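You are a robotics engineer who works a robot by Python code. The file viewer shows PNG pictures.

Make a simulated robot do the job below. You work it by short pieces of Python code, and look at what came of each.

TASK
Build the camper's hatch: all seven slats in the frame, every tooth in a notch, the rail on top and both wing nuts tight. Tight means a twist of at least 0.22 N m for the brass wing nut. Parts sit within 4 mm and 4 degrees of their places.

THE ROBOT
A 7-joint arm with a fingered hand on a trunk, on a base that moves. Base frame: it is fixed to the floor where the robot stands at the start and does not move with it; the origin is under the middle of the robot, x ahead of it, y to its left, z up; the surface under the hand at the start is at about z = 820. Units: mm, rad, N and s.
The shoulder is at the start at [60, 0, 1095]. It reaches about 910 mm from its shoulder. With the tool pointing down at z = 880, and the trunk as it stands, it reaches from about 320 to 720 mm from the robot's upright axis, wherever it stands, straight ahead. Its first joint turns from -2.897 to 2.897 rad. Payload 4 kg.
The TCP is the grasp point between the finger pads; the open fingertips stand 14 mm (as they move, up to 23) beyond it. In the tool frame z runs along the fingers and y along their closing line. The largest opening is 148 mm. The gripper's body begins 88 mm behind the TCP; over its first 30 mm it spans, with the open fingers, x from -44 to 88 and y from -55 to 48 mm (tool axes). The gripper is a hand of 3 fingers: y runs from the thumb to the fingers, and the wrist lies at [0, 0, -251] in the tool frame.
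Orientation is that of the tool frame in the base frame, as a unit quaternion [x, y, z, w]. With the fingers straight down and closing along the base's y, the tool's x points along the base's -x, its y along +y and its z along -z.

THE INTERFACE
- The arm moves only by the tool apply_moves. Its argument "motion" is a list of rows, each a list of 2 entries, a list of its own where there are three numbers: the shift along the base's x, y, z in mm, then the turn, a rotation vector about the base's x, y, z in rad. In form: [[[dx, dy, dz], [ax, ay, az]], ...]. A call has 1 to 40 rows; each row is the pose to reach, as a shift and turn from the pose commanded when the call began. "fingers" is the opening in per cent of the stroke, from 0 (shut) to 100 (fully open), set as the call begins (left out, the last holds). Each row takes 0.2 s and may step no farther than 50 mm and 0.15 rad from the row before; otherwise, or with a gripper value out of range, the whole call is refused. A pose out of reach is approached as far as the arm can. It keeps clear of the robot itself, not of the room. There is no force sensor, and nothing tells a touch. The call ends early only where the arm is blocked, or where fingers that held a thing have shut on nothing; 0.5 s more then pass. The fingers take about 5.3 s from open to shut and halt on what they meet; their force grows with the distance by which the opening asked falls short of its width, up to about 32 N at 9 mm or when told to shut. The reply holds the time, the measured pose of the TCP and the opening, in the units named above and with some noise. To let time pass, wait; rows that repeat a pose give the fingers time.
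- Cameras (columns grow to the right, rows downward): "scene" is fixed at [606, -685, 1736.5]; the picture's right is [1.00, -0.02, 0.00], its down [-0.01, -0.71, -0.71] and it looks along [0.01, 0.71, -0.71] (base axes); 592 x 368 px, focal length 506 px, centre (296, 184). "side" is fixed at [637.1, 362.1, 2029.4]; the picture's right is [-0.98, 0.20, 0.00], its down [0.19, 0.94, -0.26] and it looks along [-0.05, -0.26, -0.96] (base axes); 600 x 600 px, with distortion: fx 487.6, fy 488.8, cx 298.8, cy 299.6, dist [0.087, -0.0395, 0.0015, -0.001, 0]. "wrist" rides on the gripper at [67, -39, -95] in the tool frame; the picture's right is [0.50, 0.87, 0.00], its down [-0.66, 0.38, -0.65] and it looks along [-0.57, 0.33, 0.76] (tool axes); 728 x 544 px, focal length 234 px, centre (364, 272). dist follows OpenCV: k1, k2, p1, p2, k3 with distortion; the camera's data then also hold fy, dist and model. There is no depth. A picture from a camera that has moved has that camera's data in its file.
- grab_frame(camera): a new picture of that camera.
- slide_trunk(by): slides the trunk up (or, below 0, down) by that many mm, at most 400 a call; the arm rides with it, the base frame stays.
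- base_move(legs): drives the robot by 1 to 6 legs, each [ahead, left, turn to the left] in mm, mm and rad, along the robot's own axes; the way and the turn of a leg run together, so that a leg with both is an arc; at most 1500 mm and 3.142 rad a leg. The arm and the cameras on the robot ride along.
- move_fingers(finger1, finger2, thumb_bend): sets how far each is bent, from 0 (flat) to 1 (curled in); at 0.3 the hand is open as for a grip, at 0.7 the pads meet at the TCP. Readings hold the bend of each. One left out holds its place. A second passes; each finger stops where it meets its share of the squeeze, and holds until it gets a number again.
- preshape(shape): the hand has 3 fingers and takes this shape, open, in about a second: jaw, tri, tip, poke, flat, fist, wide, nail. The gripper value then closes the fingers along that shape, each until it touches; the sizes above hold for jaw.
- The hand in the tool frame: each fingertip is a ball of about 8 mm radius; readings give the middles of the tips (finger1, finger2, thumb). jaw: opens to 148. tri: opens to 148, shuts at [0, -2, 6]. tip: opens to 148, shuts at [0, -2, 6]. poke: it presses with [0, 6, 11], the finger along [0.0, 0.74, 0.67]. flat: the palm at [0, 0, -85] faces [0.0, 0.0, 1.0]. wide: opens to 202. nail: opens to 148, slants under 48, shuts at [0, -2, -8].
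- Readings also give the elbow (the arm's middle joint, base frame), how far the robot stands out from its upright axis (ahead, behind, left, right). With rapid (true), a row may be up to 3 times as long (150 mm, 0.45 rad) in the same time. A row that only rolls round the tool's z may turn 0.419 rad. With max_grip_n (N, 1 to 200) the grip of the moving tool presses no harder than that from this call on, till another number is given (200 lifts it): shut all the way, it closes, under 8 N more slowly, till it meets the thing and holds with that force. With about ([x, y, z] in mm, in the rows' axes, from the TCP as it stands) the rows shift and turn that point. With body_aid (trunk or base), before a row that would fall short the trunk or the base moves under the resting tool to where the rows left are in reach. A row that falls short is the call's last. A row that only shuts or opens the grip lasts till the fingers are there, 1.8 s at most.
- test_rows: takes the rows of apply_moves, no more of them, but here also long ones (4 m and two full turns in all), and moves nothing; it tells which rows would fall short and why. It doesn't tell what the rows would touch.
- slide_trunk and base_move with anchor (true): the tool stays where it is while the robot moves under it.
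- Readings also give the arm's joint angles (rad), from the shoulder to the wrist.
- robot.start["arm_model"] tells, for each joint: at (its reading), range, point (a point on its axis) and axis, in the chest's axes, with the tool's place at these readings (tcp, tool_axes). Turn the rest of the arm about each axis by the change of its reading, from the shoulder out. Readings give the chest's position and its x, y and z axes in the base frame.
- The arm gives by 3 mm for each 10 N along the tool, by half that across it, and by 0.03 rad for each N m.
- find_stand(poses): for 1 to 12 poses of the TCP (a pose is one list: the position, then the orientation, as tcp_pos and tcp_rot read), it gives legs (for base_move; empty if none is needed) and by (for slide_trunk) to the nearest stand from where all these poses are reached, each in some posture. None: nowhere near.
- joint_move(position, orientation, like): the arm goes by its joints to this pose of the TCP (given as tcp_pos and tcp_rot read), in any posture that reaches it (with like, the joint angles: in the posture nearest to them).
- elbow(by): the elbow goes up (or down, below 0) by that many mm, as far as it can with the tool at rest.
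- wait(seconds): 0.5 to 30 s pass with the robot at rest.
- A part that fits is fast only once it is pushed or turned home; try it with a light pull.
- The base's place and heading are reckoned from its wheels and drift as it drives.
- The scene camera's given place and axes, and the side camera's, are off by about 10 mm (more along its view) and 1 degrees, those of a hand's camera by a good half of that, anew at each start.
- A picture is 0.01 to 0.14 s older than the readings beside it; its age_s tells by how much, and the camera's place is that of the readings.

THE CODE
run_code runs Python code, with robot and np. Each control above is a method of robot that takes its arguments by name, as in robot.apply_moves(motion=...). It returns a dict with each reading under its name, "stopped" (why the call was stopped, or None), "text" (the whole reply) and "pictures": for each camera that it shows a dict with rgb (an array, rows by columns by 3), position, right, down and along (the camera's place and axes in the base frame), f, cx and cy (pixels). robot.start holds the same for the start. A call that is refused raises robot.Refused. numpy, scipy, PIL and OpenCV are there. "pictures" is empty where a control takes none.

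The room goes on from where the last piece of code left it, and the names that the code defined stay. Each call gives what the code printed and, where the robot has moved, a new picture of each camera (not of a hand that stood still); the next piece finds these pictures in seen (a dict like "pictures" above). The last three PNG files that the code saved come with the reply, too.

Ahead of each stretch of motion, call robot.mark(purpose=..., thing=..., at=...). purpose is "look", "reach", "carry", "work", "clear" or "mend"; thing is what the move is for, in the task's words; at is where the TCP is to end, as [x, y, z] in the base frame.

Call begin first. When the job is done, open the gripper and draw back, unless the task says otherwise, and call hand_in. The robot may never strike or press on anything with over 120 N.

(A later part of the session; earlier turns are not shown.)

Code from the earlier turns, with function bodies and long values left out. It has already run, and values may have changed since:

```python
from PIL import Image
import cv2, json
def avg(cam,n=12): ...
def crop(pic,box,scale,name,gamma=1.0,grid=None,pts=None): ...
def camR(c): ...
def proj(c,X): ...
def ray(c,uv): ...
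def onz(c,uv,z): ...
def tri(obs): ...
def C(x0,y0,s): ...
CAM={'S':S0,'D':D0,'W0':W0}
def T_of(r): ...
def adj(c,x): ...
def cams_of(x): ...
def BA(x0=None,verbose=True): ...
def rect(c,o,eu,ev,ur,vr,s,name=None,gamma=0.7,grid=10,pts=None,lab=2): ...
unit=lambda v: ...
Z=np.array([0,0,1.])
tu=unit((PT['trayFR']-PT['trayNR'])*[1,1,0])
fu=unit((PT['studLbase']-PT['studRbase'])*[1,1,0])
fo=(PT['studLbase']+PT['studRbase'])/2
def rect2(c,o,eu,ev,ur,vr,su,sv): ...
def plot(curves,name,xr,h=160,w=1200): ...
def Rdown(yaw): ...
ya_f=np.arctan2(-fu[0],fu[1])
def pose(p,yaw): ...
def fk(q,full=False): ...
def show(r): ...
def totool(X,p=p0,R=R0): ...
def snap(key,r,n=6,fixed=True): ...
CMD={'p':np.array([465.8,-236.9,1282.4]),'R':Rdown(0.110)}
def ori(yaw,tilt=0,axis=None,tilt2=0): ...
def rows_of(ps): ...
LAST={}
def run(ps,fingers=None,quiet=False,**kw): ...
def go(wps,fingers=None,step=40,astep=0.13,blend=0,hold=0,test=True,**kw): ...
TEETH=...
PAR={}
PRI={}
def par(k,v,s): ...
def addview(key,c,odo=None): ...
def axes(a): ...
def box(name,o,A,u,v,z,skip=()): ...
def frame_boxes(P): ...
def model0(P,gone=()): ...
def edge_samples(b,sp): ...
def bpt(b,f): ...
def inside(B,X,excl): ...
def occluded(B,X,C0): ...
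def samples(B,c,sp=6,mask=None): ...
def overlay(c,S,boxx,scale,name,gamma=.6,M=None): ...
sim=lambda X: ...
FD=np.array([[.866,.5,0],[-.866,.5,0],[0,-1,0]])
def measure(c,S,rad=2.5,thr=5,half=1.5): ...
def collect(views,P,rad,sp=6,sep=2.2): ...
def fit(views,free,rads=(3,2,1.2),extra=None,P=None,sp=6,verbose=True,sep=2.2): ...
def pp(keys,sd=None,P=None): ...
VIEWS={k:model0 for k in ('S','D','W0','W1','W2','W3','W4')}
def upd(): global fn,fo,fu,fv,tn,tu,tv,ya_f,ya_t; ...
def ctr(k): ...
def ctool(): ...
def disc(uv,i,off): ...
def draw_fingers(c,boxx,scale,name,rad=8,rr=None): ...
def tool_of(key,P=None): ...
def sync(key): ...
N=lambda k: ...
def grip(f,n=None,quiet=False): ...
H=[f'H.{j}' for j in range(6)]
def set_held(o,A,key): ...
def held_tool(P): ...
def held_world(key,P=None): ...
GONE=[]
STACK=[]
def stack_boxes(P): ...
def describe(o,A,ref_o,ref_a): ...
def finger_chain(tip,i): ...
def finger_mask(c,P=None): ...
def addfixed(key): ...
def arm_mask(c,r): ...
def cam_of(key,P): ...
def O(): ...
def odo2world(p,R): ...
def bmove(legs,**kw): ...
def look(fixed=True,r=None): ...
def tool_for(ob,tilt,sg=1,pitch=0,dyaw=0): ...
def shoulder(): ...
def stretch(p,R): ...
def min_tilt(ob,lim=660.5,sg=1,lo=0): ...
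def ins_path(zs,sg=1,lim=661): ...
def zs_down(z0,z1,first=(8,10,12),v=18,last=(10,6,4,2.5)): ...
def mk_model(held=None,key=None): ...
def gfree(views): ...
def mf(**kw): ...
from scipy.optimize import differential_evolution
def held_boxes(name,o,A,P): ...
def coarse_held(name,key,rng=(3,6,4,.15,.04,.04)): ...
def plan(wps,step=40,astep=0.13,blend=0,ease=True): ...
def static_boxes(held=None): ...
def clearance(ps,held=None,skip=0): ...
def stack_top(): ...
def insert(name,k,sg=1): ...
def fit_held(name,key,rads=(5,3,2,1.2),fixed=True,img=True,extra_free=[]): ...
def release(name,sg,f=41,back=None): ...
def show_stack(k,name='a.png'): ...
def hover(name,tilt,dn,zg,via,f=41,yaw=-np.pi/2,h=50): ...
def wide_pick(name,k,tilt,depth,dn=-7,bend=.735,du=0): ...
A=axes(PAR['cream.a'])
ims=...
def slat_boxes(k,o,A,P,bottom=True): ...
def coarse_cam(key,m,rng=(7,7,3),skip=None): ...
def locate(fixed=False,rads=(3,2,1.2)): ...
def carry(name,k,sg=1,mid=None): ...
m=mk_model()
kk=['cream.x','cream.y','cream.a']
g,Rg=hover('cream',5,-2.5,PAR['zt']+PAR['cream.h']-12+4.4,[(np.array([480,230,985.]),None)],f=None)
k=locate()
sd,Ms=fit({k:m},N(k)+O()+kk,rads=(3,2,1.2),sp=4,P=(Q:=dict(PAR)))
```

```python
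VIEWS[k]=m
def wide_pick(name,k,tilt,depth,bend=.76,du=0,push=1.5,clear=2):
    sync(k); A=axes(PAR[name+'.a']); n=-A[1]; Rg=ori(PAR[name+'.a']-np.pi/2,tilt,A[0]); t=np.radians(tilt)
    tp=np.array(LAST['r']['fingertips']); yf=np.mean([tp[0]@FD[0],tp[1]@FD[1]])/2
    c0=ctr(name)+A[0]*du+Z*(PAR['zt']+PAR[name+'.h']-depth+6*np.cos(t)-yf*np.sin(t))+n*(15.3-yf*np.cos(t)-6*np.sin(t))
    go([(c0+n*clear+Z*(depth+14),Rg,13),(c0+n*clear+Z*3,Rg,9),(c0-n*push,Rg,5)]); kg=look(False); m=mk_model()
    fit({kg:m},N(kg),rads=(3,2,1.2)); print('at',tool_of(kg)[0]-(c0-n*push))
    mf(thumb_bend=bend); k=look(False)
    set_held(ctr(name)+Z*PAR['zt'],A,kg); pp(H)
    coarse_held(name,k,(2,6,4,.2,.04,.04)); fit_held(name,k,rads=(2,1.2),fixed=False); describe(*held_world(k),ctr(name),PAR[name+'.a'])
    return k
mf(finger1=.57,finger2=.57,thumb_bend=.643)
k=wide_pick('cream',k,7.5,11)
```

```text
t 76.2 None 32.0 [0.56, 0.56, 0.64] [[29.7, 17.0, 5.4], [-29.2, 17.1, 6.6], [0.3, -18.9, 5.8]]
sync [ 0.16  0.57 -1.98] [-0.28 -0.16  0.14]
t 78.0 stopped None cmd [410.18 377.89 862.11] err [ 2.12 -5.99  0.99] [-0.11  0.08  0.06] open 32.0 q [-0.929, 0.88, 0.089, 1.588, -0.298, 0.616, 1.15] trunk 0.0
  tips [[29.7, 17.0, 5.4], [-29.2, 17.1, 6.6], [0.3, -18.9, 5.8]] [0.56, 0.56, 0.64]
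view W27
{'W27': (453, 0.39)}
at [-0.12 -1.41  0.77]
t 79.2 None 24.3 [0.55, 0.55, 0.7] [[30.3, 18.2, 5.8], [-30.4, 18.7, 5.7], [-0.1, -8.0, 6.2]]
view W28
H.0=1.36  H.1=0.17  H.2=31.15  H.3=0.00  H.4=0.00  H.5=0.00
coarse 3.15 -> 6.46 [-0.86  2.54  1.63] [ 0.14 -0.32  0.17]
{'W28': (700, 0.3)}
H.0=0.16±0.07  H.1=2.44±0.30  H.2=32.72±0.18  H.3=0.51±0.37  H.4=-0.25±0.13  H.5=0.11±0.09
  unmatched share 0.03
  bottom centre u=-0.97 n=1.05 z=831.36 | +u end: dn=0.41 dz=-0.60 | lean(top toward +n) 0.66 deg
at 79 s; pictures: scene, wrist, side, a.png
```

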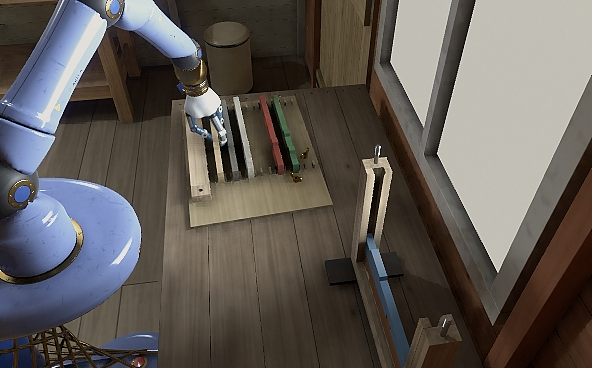

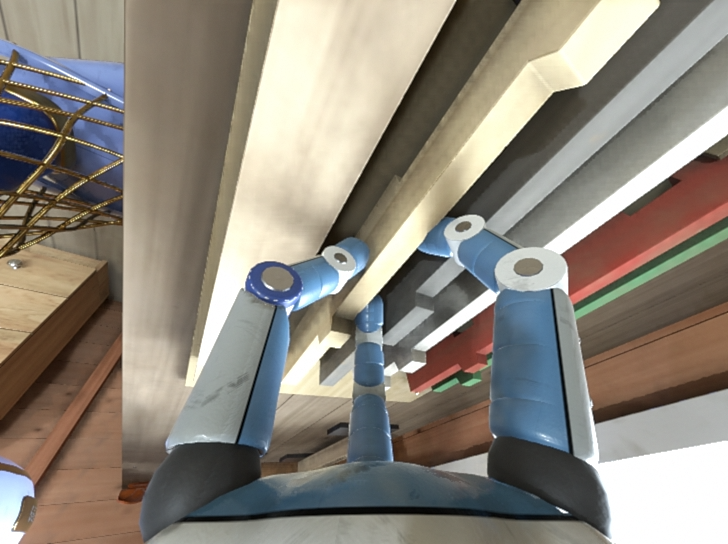

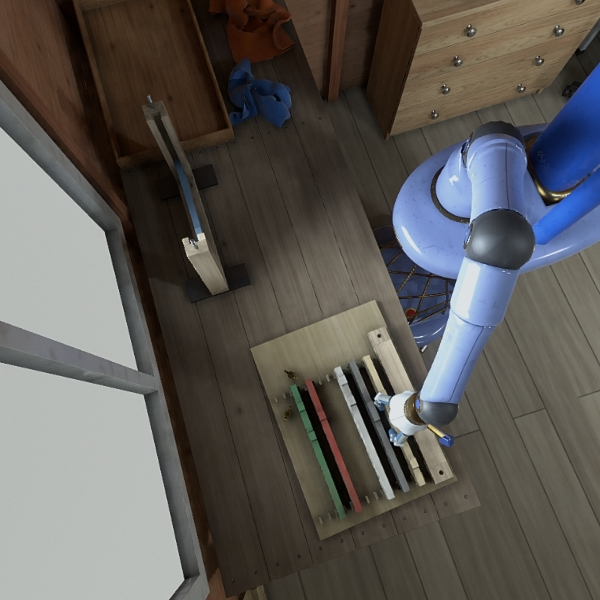

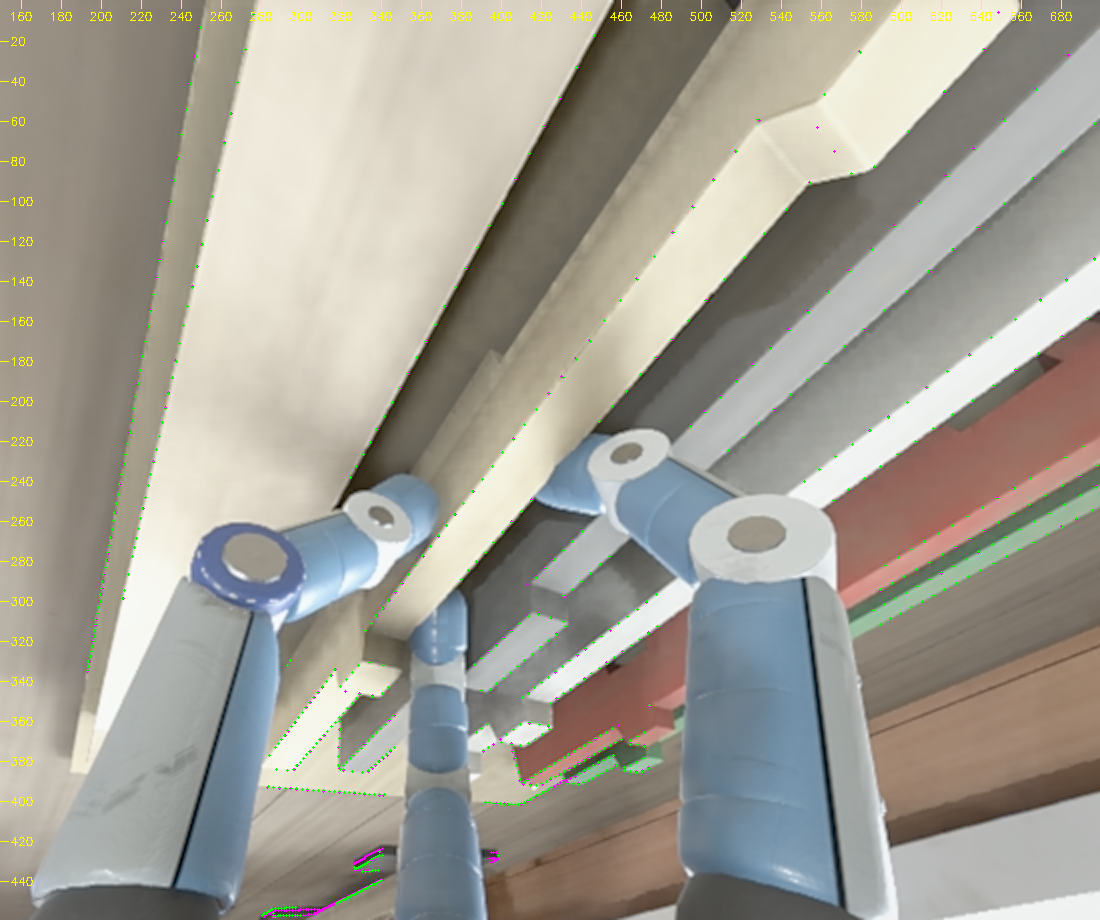

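```python
def lift(name,k,dn=-1):
    robot.mark(purpose="carry",thing=name+" slat",at=list(fo+Z*(stack_top()+30)))
    sync(k); p=CMD['p']
    go([(p+Z*8+tn*dn,None,7),(p+Z*18+tn*dn,None,12),(p+Z*65-tu*8,None,26)])
    k=look(); coarse_held(name,k,(2,5,3,.12,.03,.03)); fit_held(name,k,rads=(3,2,1.2)); describe(*held_world(k),ctr(name),PAR[name+'.a'])
    assert LAST['q']<.45, 'not held?'
    return k
def carry(name,k,sg=1,mid=None):
    sync(k); pre,Rp=tool_for(fo-fn*50+Z*1130,0,sg)
    wps=(mid(Rp) if mid else [(np.array([605,40,1070.]),Rp)])+[(pre-fn*40+fu*30-Z*3,Rp),(pre,Rp)]
    ps=plan(wps,38,.13,1.0); cl=clearance(ps,name); print(min(cl)); assert min(cl[2:])[0]>12
    go(wps,step=38,blend=1.0)
    k=look(); coarse_cam(k,mk_model(name,k),skip=name); fit_held(name,k,rads=(5,3,2,1.2),extra_free=O()); describe(*held_world(k),fo,ya_f)
    print('stretch',stretch(*tool_for(fo+Z*1124,0,sg)),min_tilt(fo+Z*1124,660,sg)); return k
k=lift('cream',k); k=carry('cream',k)
```

```text
sync [-1.46 -1.42  1.39] [-0.04  0.17  0.15]
t 80.6 stopped None cmd [410.14 368.6  928.51] err [ 2.56 -3.4   0.49] [ 0.09 -0.08 -0.08] open 24.1 q [-0.904, 0.735, 0.112, 1.627, -0.271, 0.719, 1.114] trunk 0.0
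  tips [[29.5, 18.1, 7.3], [-30.1, 19.2, 6.7], [0.2, -8.6, 7.1]] [0.55, 0.55, 0.7]
view W29
coarse 5.25 -> 6.0 [-0.17  0.54  1.66] [-1.33  0.83 -0.18]
{'W29': (992, 0.31), 'SW29': (1434, 0.25), 'DW29': (1394, 0.27)}
H.0=0.57±0.07  H.1=3.54±0.16  H.2=34.36±0.14  H.3=-0.78±0.23  H.4=0.67±0.09  H.5=-0.12±0.06
  unmatched share 0.04
  bottom centre u=-7.68 n=2.21 z=894.45 | +u end: dn=-0.45 dz=1.96 | lean(top toward +n) -0.80 deg
sync [-0.4   0.78 -0.45] [ 0.1  -0.15 -0.03]
(23, 'cheekNR')
t 85.2 stopped None cmd [ 726.83 -193.4  1163.72] err [ 4.97 -2.9  -0.72] [ 0.09  0.24 -0.08] open 24.4 q [0.298, 0.682, -0.005, 0.935, 0.03, 1.412, -0.318] trunk 0.0
  tips [[30.4, 17.2, 7.4], [-29.2, 18.4, 8.2], [-0.5, -9.5, 6.7]] [0.56, 0.56, 0.7]
view W30
coarse cam 4.29 -> 4.98 [ 1.   -0.62  1.26]
{'W30': (521, 0.38), 'SW30': (1012, 0.29), 'DW30': (1256, 0.26)}
H.0=0.25±0.06  H.1=3.84±0.16  H.2=34.78±0.14  H.3=-4.04±0.22  H.4=0.74±0.10  H.5=-0.56±0.06  B2:o0=-0.21±0.74  B2:o1=2.49±1.20  B2:o2=0.09±0.08
  unmatched share 0.12
  bottom centre u=0.48 n=-47.34 z=1130.06 | +u end: dn=-1.07 dz=0.49 | lean(top toward +n) -3.13 deg
stretch 672.69115311734 2.8000000000000003
at 85 s; pictures: scene, wrist, side, a.png
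```

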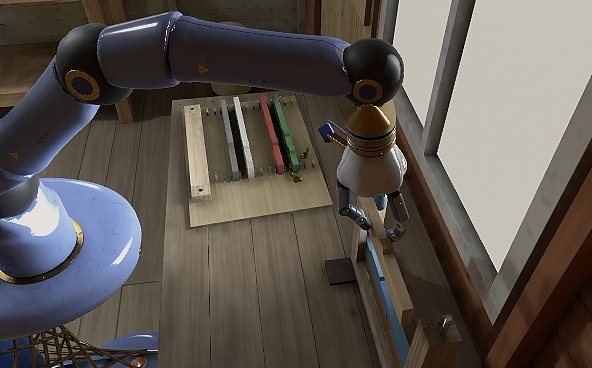

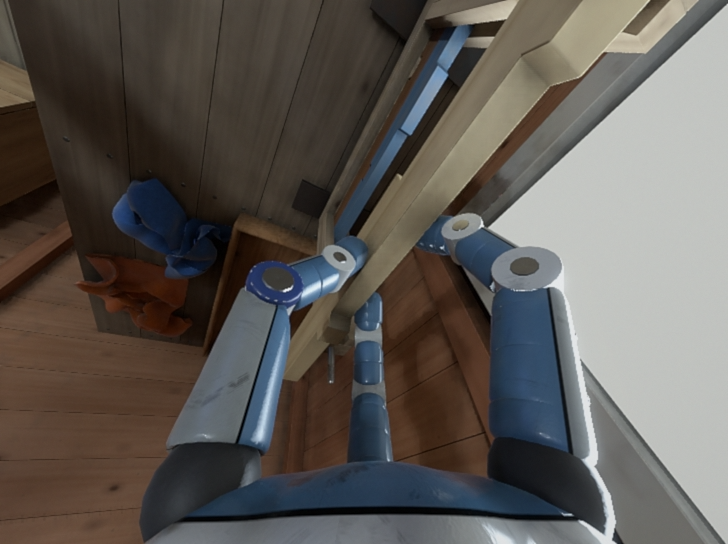

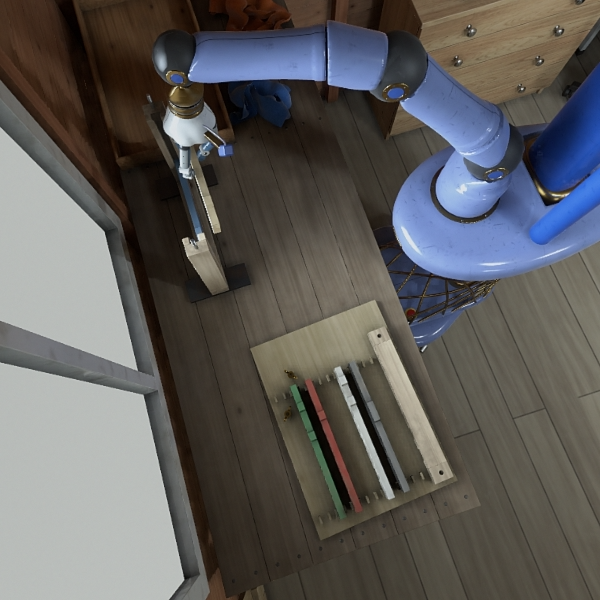

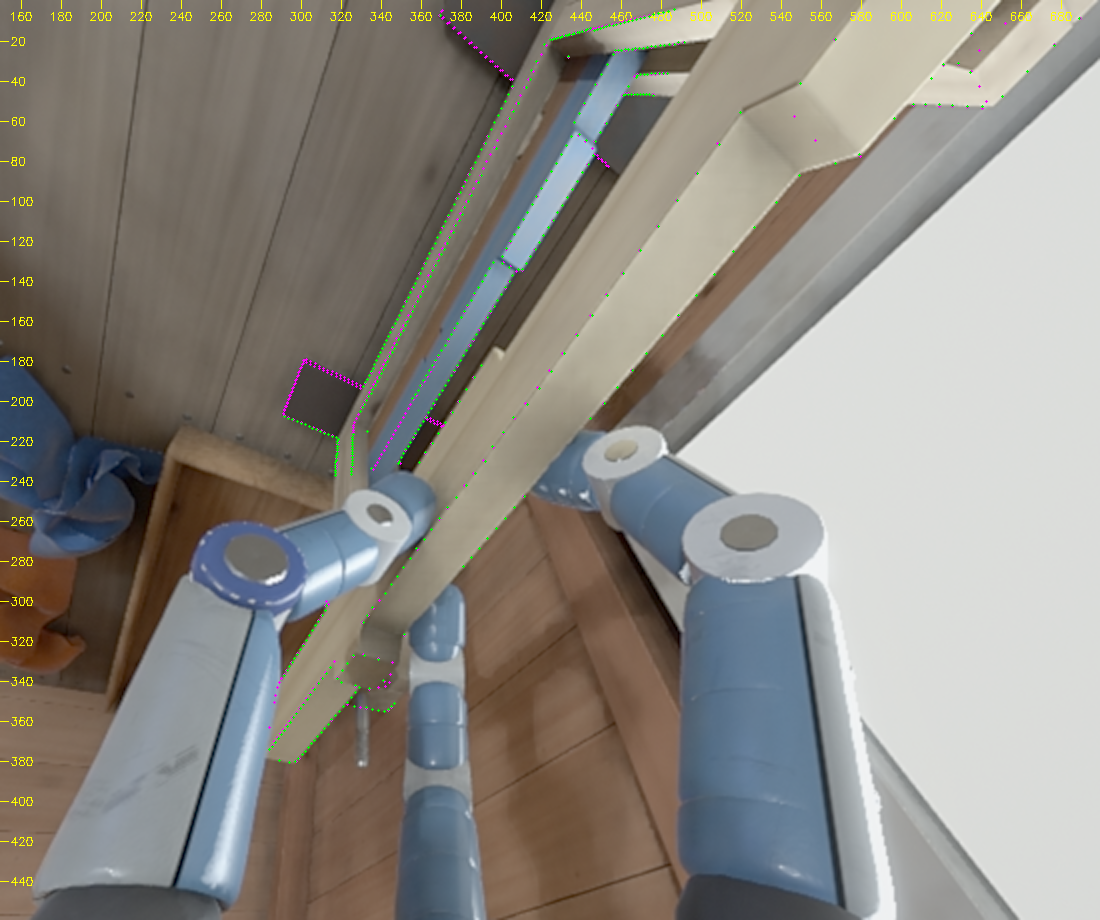

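```python
def over(name,k,sg=1):
    sync(k); z=PAR['fr.top']+4.5; t0=min_tilt(fo+Z*z,660,sg)
    go([tool_for(fo-fn*12+Z*(z+2),t0,sg)+(15,),tool_for(fo+Z*z,t0,sg)+(6,)])
    k=look(); fit_held(name,k,rads=(4,2,1.2),extra_free=O()); describe(*held_world(k),fo,ya_f); return k
k=over('cream',k)
```

```text
sync [2.3  1.   0.46] [ 0.16  0.15 -0.06]
t 86.7 stopped None cmd [ 776.35 -186.93 1158.09] err [ 2.65 -4.67 -0.39] [ 0.22 -0.54 -0.35] open 24.4 q [0.274, 0.99, -0.005, 0.386, 0.028, 1.653, -0.276] trunk 0.0
  tips [[30.4, 17.2, 7.4], [-29.2, 18.4, 8.2], [-0.5, -9.5, 6.7]] [0.56, 0.56, 0.7]
view W31
{'W31': (455, 0.4), 'SW31': (891, 0.28), 'DW31': (1075, 0.26)}
H.0=0.28±0.07  H.1=4.07±0.16  H.2=35.06±0.16  H.3=-4.32±0.22  H.4=0.57±0.12  H.5=-0.46±0.07  B2:o0=-1.19±0.75  B2:o1=1.34±1.23  B2:o2=0.22±0.08
  unmatched share 0.11
  bottom centre u=0.41 n=1.38 z=1125.16 | +u end: dn=0.36 dz=-0.30 | lean(top toward +n) -3.53 deg
at 87 s; pictures: scene, wrist, side, a.png
```

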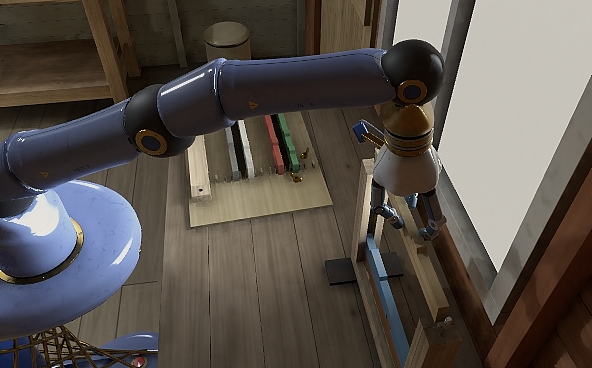

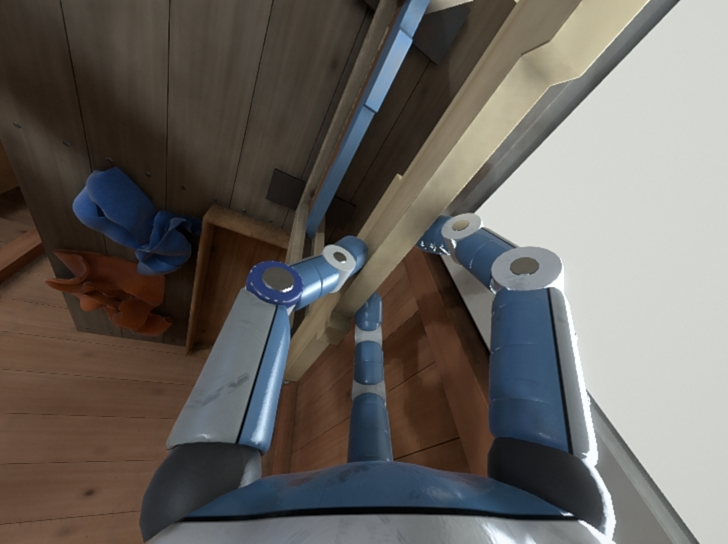

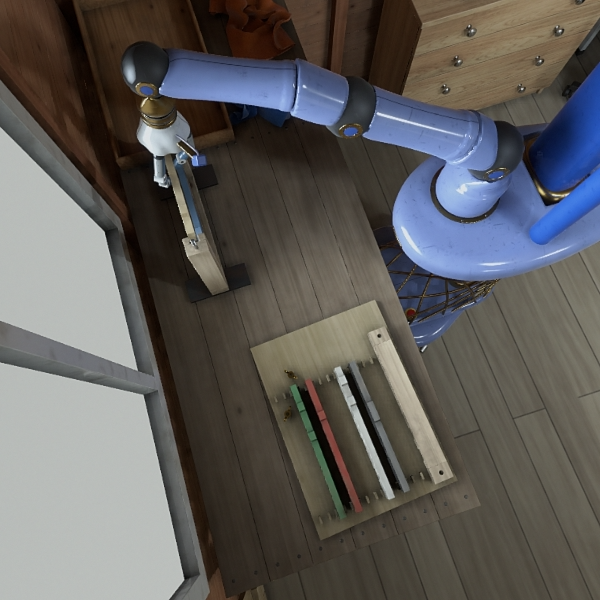

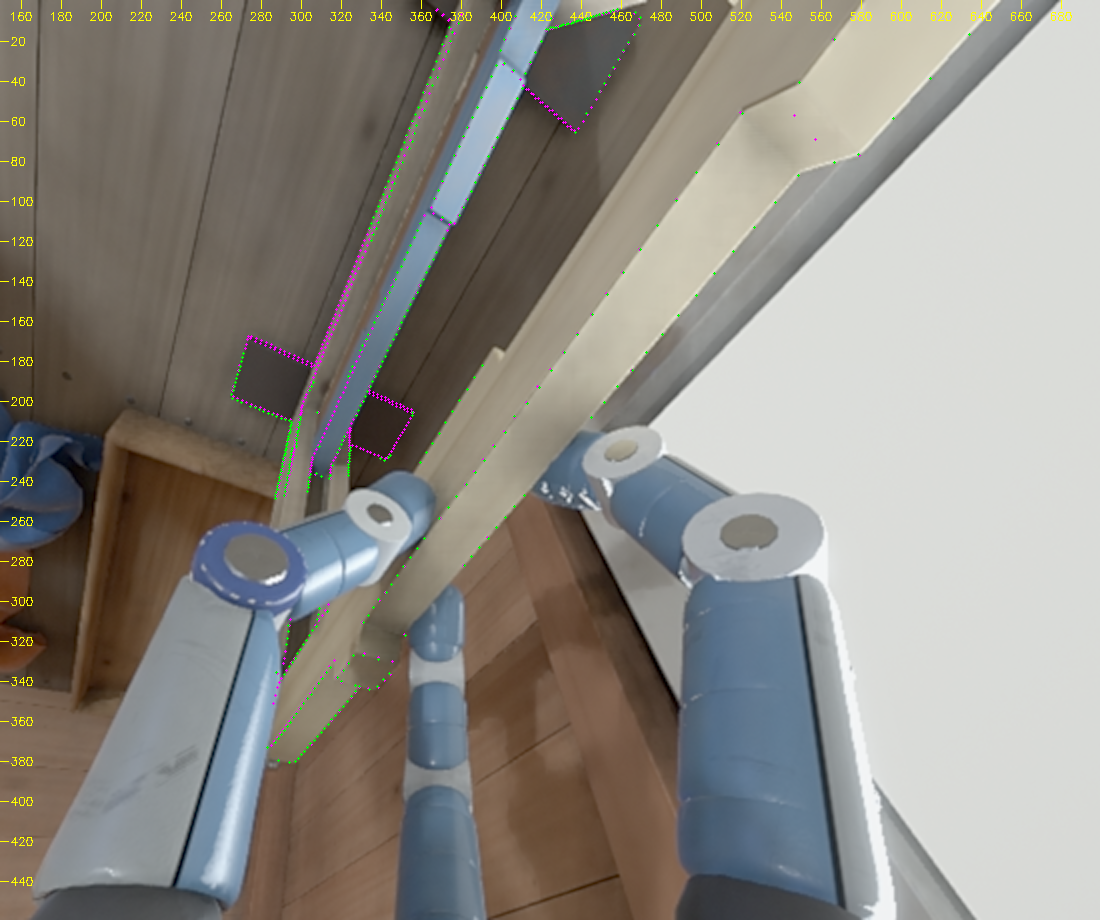

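```python
k=insert('cream',k)
```

```text
sync [0.8  0.46 1.42] [ 0.1  -0.44 -0.01]
t 88.3 stopped None cmd [ 777.42 -186.93 1134.66] err [ 1.38 -5.77 -2.16] [ 0.04  0.3  -0.4 ] open 24.4 q [0.276, 1.077, 0.021, 0.293, -0.009, 1.705, -0.271] trunk 0.0
  tips [[30.4, 17.2, 7.4], [-29.2, 18.4, 8.2], [-0.5, -9.5, 6.7]] [0.56, 0.56, 0.7]
view W32
{'W32': (408, 0.38), 'SW32': (754, 0.29), 'DW32': (1086, 0.27)}
H.0=0.12±0.06  H.1=4.27±0.16  H.2=34.94±0.15  H.3=-4.76±0.22  H.4=0.70±0.11  H.5=-0.56±0.06  B2:o0=-1.88±0.74  B2:o1=2.84±1.23  B2:o2=0.11±0.07
  unmatched share 0.16
  bottom centre u=-0.50 n=0.00 z=1098.08 | +u end: dn=0.40 dz=0.18 | lean(top toward +n) -1.27 deg
sync [-0.11 -0.29 -2.02] [-0.09  0.26 -0.26]
t 91.3 stopped None cmd [ 778.   -186.61  974.18] err [ 1.7  -4.39  0.12] [-0.14  0.14 -0.31] open 24.5 q [0.272, 1.049, 0.014, 0.838, -0.016, 1.21, -0.264] trunk 0.0
  tips [[30.1, 18.9, 5.9], [-30.3, 18.7, 6.3], [-0.3, -6.9, 7.3]] [0.55, 0.55, 0.7]
view W33
{'W33': (289, 0.46), 'SW33': (385, 0.33), 'DW33': (1048, 0.25)}
H.0=2.06±0.05  H.1=5.68±0.28  H.2=32.76±0.19  H.3=-5.94±0.40  H.4=1.59±0.14  H.5=-0.47±0.09  B2:o0=-0.74±0.77  B2:o1=1.50±1.34  B2:o2=0.12±0.08
  unmatched share 0.39
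  bottom centre u=1.18 n=0.78 z=943.39 | +u end: dn=0.08 dz=2.03 | lean(top toward +n) -1.10 deg
seat at 939.6849374351866
at 91 s; pictures: scene, wrist, side, a.png
```

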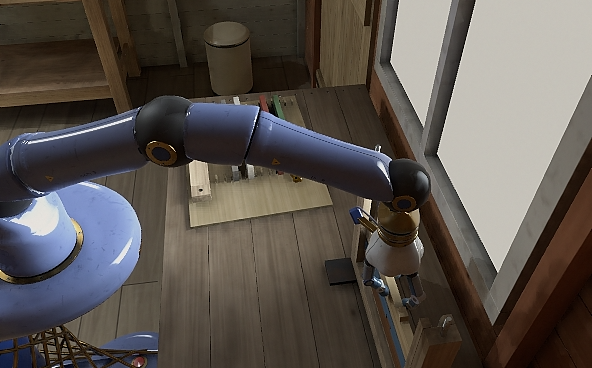

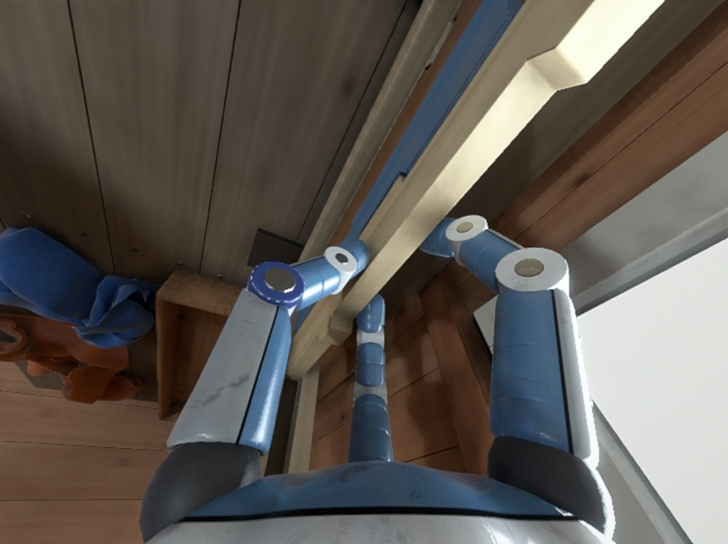

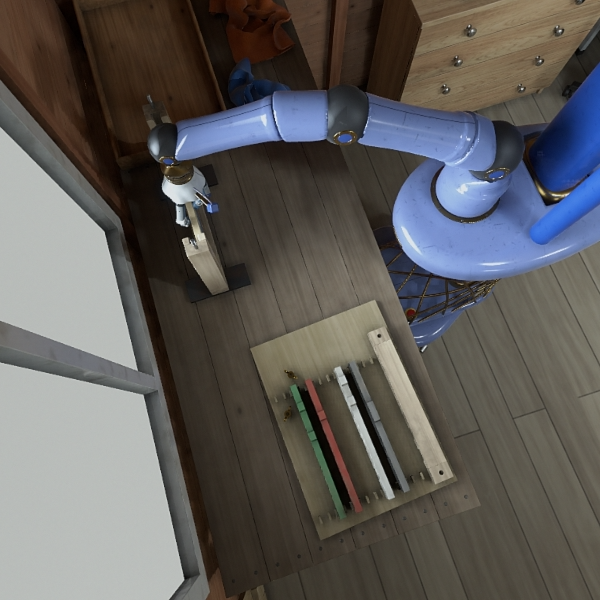

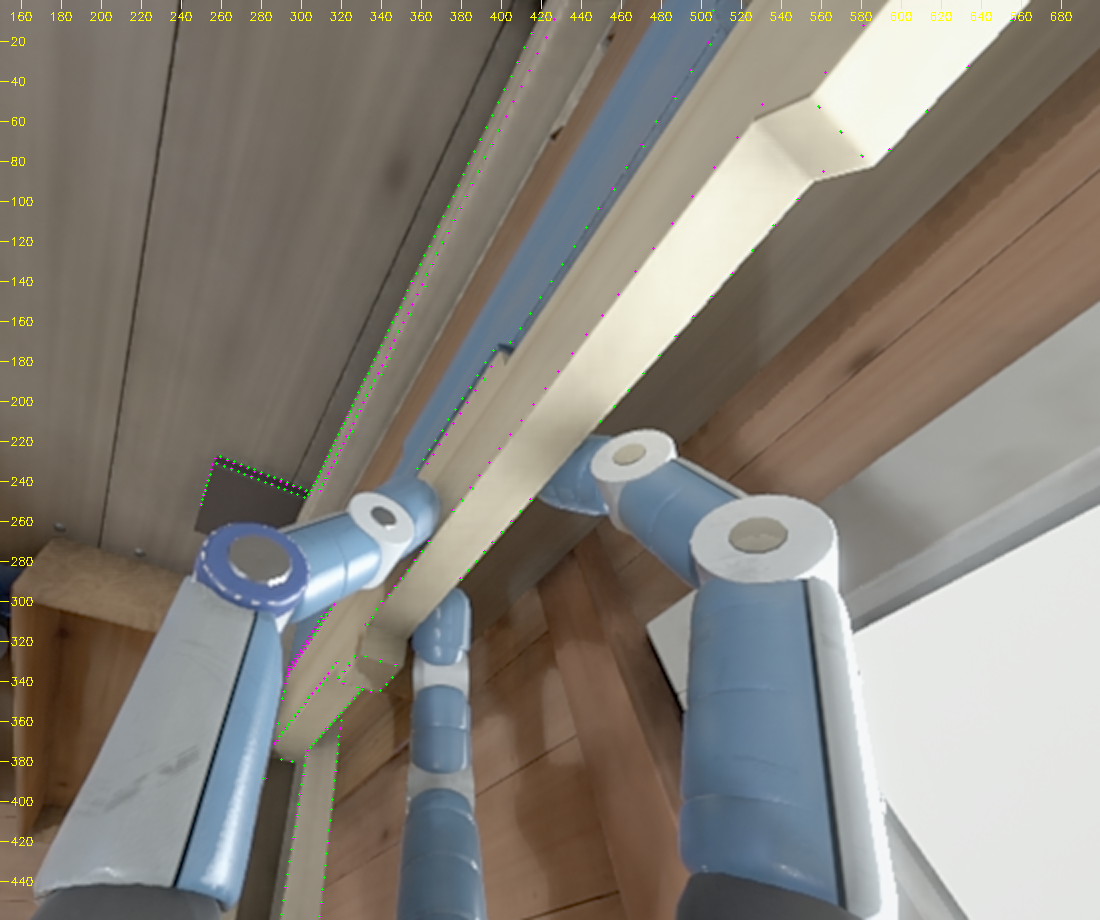

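```python
def release(name,sg,press=1.0,back=None,fb=(.47,.47,.61),Rend=None):
    if press: run([(CMD['p']-Z*press,CMD['R'])],quiet=True)
    end=fo-fn*135+Z*(CMD['p'][2]+45)+fu*20 if back is None else back
    robot.mark(purpose="clear",thing=name+" slat",at=list(end))
    mf(finger1=fb[0],finger2=fb[1],thumb_bend=fb[2]); GONE.append(name); STACK.append((name,sg))
    go([(CMD['p']+Z*36,None,16),(end,Rend,30)],blend=.8)
    k=look(); m=mk_model(); addfixed(k); coarse_cam(k,m,(4,4,2))
    sd,Ms=fit({k:m,'S'+k:m,'D'+k:m},N(k)+O(),rads=(3,2,1.2),sp=4); pp(O(),sd); VIEWS[k]=m
    show_stack(k); return k
k=release('cream',1,1.5)
```

```text
t 92.8 None 50.9 [0.47, 0.47, 0.61] [[43.7, 25.8, 6.6], [-44.3, 24.8, 6.2], [0.0, -24.6, 5.7]]
t 94.8 stopped None cmd [ 647.48 -182.81 1017.68] err [ 1.72 -5.49  0.72] [-0.12 -0.18 -0.23] open 51.8 q [0.311, 0.562, 0.014, 1.604, -0.009, 0.925, -0.297] trunk 0.0
  tips [[44.0, 26.1, 5.5], [-44.3, 24.8, 6.2], [0.3, -25.0, 6.4]] [0.47, 0.47, 0.61]
view W34
coarse cam 4.53 -> 5.18 [ 0.36  1.02 -1.49]
{'W34': (453, 0.34), 'SW34': (785, 0.3), 'DW34': (1193, 0.26)}
B2:o0=-0.88±0.75  B2:o1=1.68±1.21  B2:o2=0.16±0.08
at 95 s; pictures: scene, wrist, side, a.png
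```

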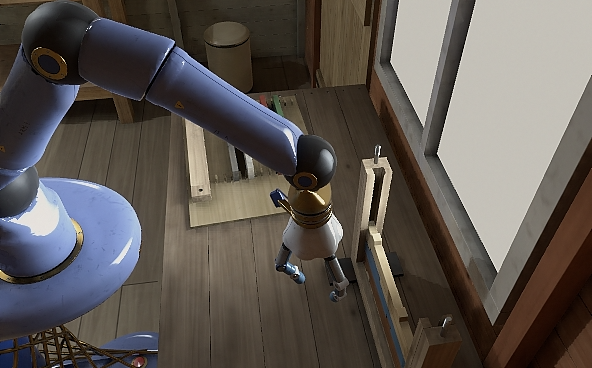

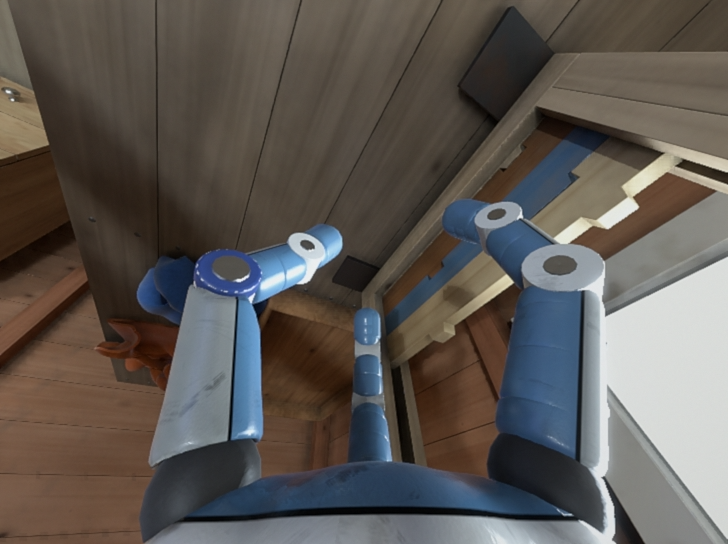

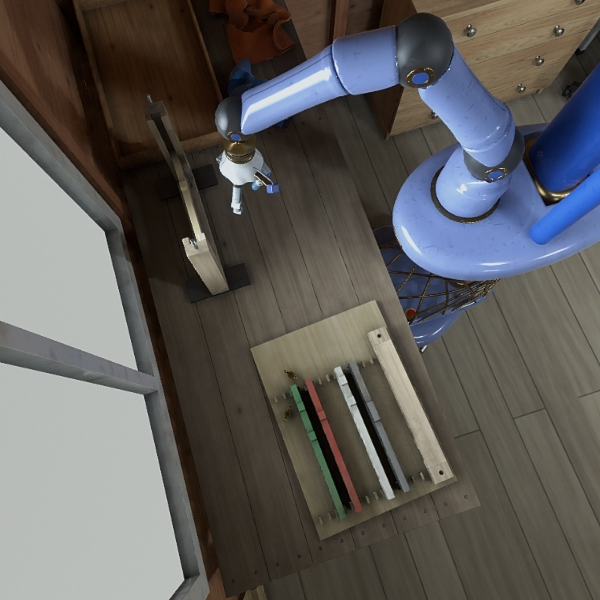

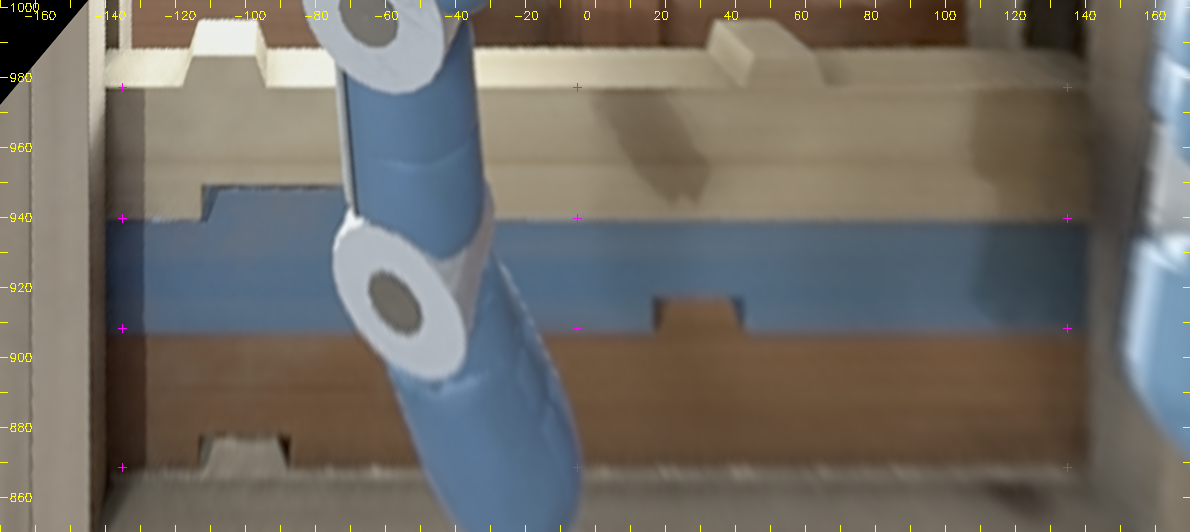

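```python
robot.mark(purpose="reach",thing="red slat",at=list(ctr('red')+Z*857))
sync(k)
g,Rg=hover('red',7.5,0.5,PAR['zt']+PAR['red.h']-9,[(np.array([590,150,975.]),None)],f=32.4)
k=locate(); VIEWS[k]=mk_model(); print(tool_of(k)[0]-g)
assert np.linalg.norm((tool_of(k)[0]-g)[:2])<5
k=wide_pick('red',k,7.5,13.5,bend=.77)
```

```text
sync [-0.14 -1.    0.49] [-0.19 -0.09 -0.09]
(26, 'green.t1')
t 98.9 stopped None cmd [564.12 405.69 906.66] err [-1.02 -2.89 -0.36] [-0.04  0.33 -0.09] open 48.4 q [-0.777, 1.107, 0.031, 0.944, -0.133, 1.0, 0.787] trunk 0.0
  tips [[27.4, 16.2, 6.0], [-28.3, 15.8, 5.8], [0.9, -31.2, 5.6]] [0.57, 0.57, 0.57]
view W35
coarse cam 4.91 -> 5.1 [-0.54  0.47  0.3 ]
{'W35': (851, 0.31)}
B2:o0=-1.37±0.87  B2:o1=2.81±0.91  B2:o2=0.12±0.07
[-2.28  0.7  50.28]
sync [-2.28  0.7   0.28] [-0.07  0.28  0.09]
t 100.8 stopped None cmd [560.77 405.09 856.01] err [ 2.83 -5.49 -0.71] [ 0.31 -0.12  0.09] open 48.4 q [-0.78, 1.182, 0.024, 0.963, -0.136, 0.895, 0.798] trunk 0.0
  tips [[27.4, 16.2, 6.0], [-28.3, 15.8, 5.8], [0.9, -31.2, 5.6]] [0.57, 0.57, 0.57]
view W36
{'W36': (389, 0.45)}
at [ 1.   -0.69 -1.59]
t 102.1 None 23.8 [0.56, 0.56, 0.69] [[27.5, 19.1, 6.1], [-28.3, 19.1, 6.6], [0.1, -7.9, 5.6]]
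view W37
H.0=0.75  H.1=-0.95  H.2=22.48  H.3=0.00  H.4=0.00  H.5=0.00
coarse 1.82 -> 5.02 [-0.63  4.28  0.74] [ 4.39 -0.12  0.15]
{'W37': (592, 0.43)}
H.0=-1.18±0.88  H.1=1.83±0.22  H.2=23.62±0.51  H.3=4.63±0.35  H.4=-0.19±0.15  H.5=0.17±0.11
  unmatched share 0.04
  bottom centre u=-1.25 n=0.42 z=831.67 | +u end: dn=0.11 dz=-0.39 | lean(top toward +n) 4.71 deg
at 102 s; pictures: scene, wrist, side, a.png
```

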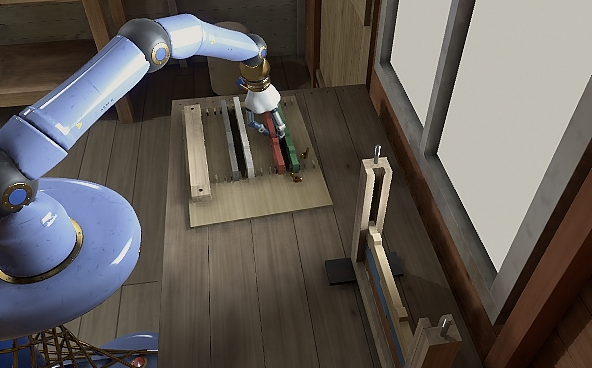

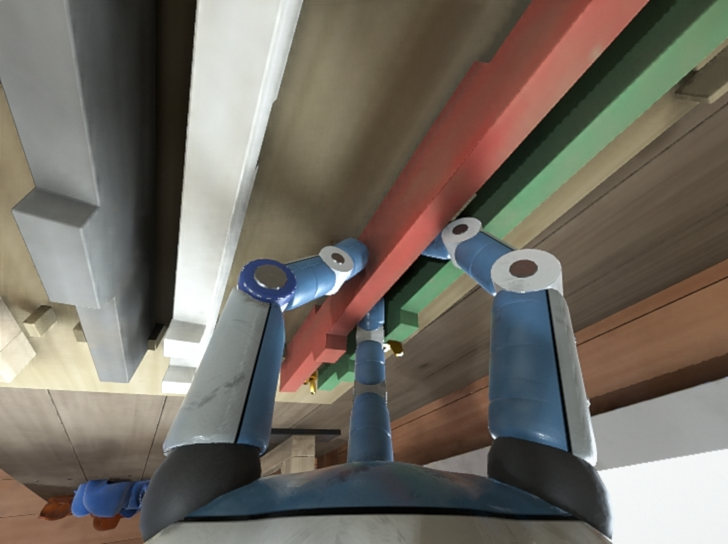

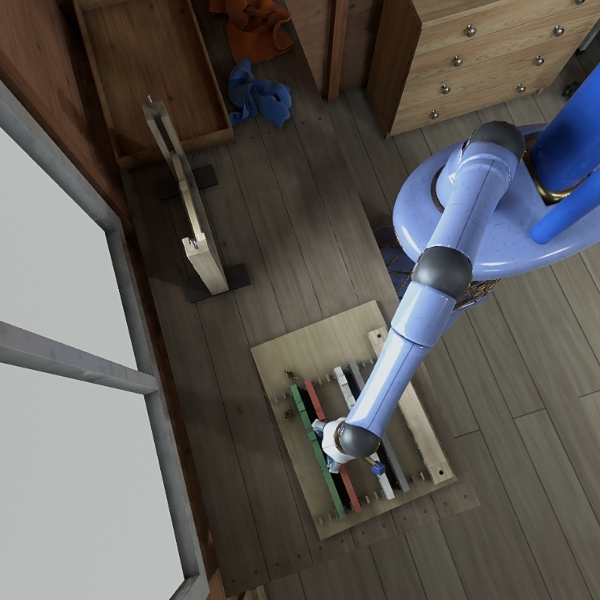

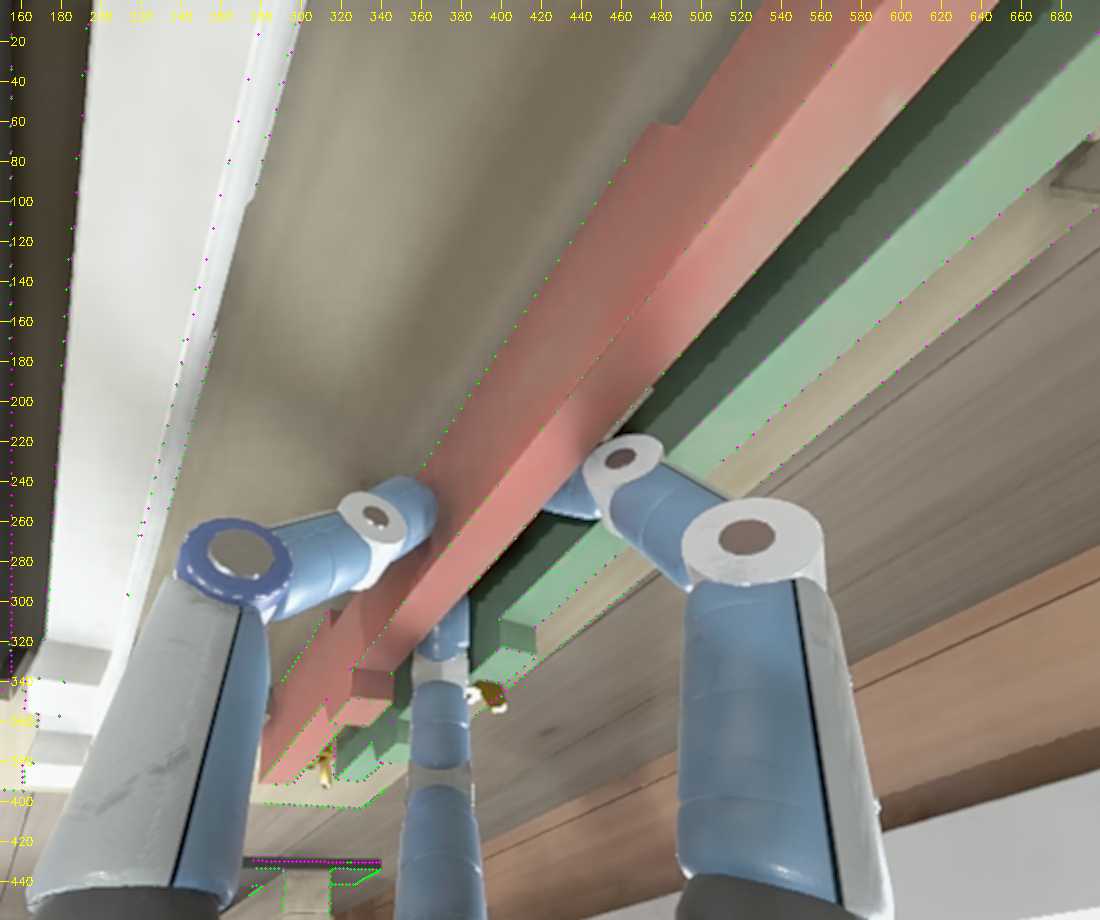

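```python
k=lift('red',k); k=carry('red',k)
assert LAST['q']<.45
k=over('red',k)
```

```text
sync [-1.53 -0.49 -1.15] [0.3  0.01 0.2 ]
t 103.5 stopped None cmd [560.67 396.74 919.86] err [ 5.83 -4.64 -0.06] [ 0.18 -0.12 -0.17] open 23.8 q [-0.766, 1.051, 0.028, 1.014, -0.129, 0.974, 0.777] trunk 0.0
  tips [[27.3, 21.7, 6.8], [-27.5, 20.3, 5.9], [-0.9, -6.2, 4.5]] [0.56, 0.56, 0.7]
view W38
coarse 2.88 -> 5.26 [ 1.91  2.1  -0.94] [0.4  0.36 0.58]
{'W38': (627, 0.34), 'SW38': (1326, 0.35), 'DW38': (1010, 0.41)}
H.0=0.48±0.30  H.1=3.88±0.17  H.2=22.62±0.24  H.3=4.69±0.29  H.4=0.54±0.17  H.5=0.45±0.12
  unmatched share 0.19
  bottom centre u=-7.25 n=5.16 z=899.10 | +u end: dn=0.58 dz=1.84 | lean(top toward +n) 4.61 deg
sync [2.67 0.79 1.13] [ 0.11 -0.14  0.04]
(23, 'cheekNR')
t 108.2 stopped None cmd [ 725.79 -193.77 1151.27] err [ 1.91 -6.63  1.03] [-0.02  0.21 -0.37] open 23.8 q [0.269, 0.585, -0.087, 1.155, 0.122, 1.204, -0.387] trunk 0.0
  tips [[27.3, 21.7, 6.8], [-27.5, 20.3, 5.9], [-0.9, -6.2, 4.5]] [0.56, 0.56, 0.7]
view W39
coarse cam 4.23 -> 5.42 [-1.25 -2.82  0.67]
{'W39': (474, 0.38), 'SW39': (820, 0.39), 'DW39': (1110, 0.4)}
H.0=1.41±0.25  H.1=3.73±0.16  H.2=22.24±0.24  H.3=4.81±0.28  H.4=0.60±0.13  H.5=0.46±0.09  B2:o0=-1.91±0.75  B2:o1=-0.78±1.29  B2:o2=0.19±0.08
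  unmatched share 0.17
  bottom centre u=-1.24 n=-49.79 z=1131.22 | +u end: dn=0.38 dz=0.06 | lean(top toward +n) 0.42 deg
stretch 630.7578819220528 0.0
sync [ 0.8  -2.07  0.93] [-0.07  0.29 -0.15]
t 109.7 stopped None cmd [ 775.71 -188.57 1144.86] err [ 3.09 -3.43 -0.76] [-0.14 -0.48  0.1 ] open 23.8 q [0.257, 0.768, -0.08, 0.866, 0.122, 1.295, -0.353] trunk 0.0
  tips [[27.3, 21.7, 6.8], [-27.5, 20.3, 5.9], [-0.9, -6.2, 4.5]] [0.56, 0.56, 0.7]
view W40
{'W40': (451, 0.41), 'SW40': (950, 0.36), 'DW40': (977, 0.41)}
H.0=2.14±0.31  H.1=3.53±0.16  H.2=21.96±0.26  H.3=4.92±0.25  H.4=0.45±0.12  H.5=0.67±0.08  B2:o0=-2.01±0.75  B2:o1=-0.07±1.24  B2:o2=0.17±0.08
  unmatched share 0.18
  bottom centre u=0.94 n=0.98 z=1121.92 | +u end: dn=-0.15 dz=-0.86 | lean(top toward +n) -0.26 deg
at 110 s; pictures: scene, wrist, side, a.png
```

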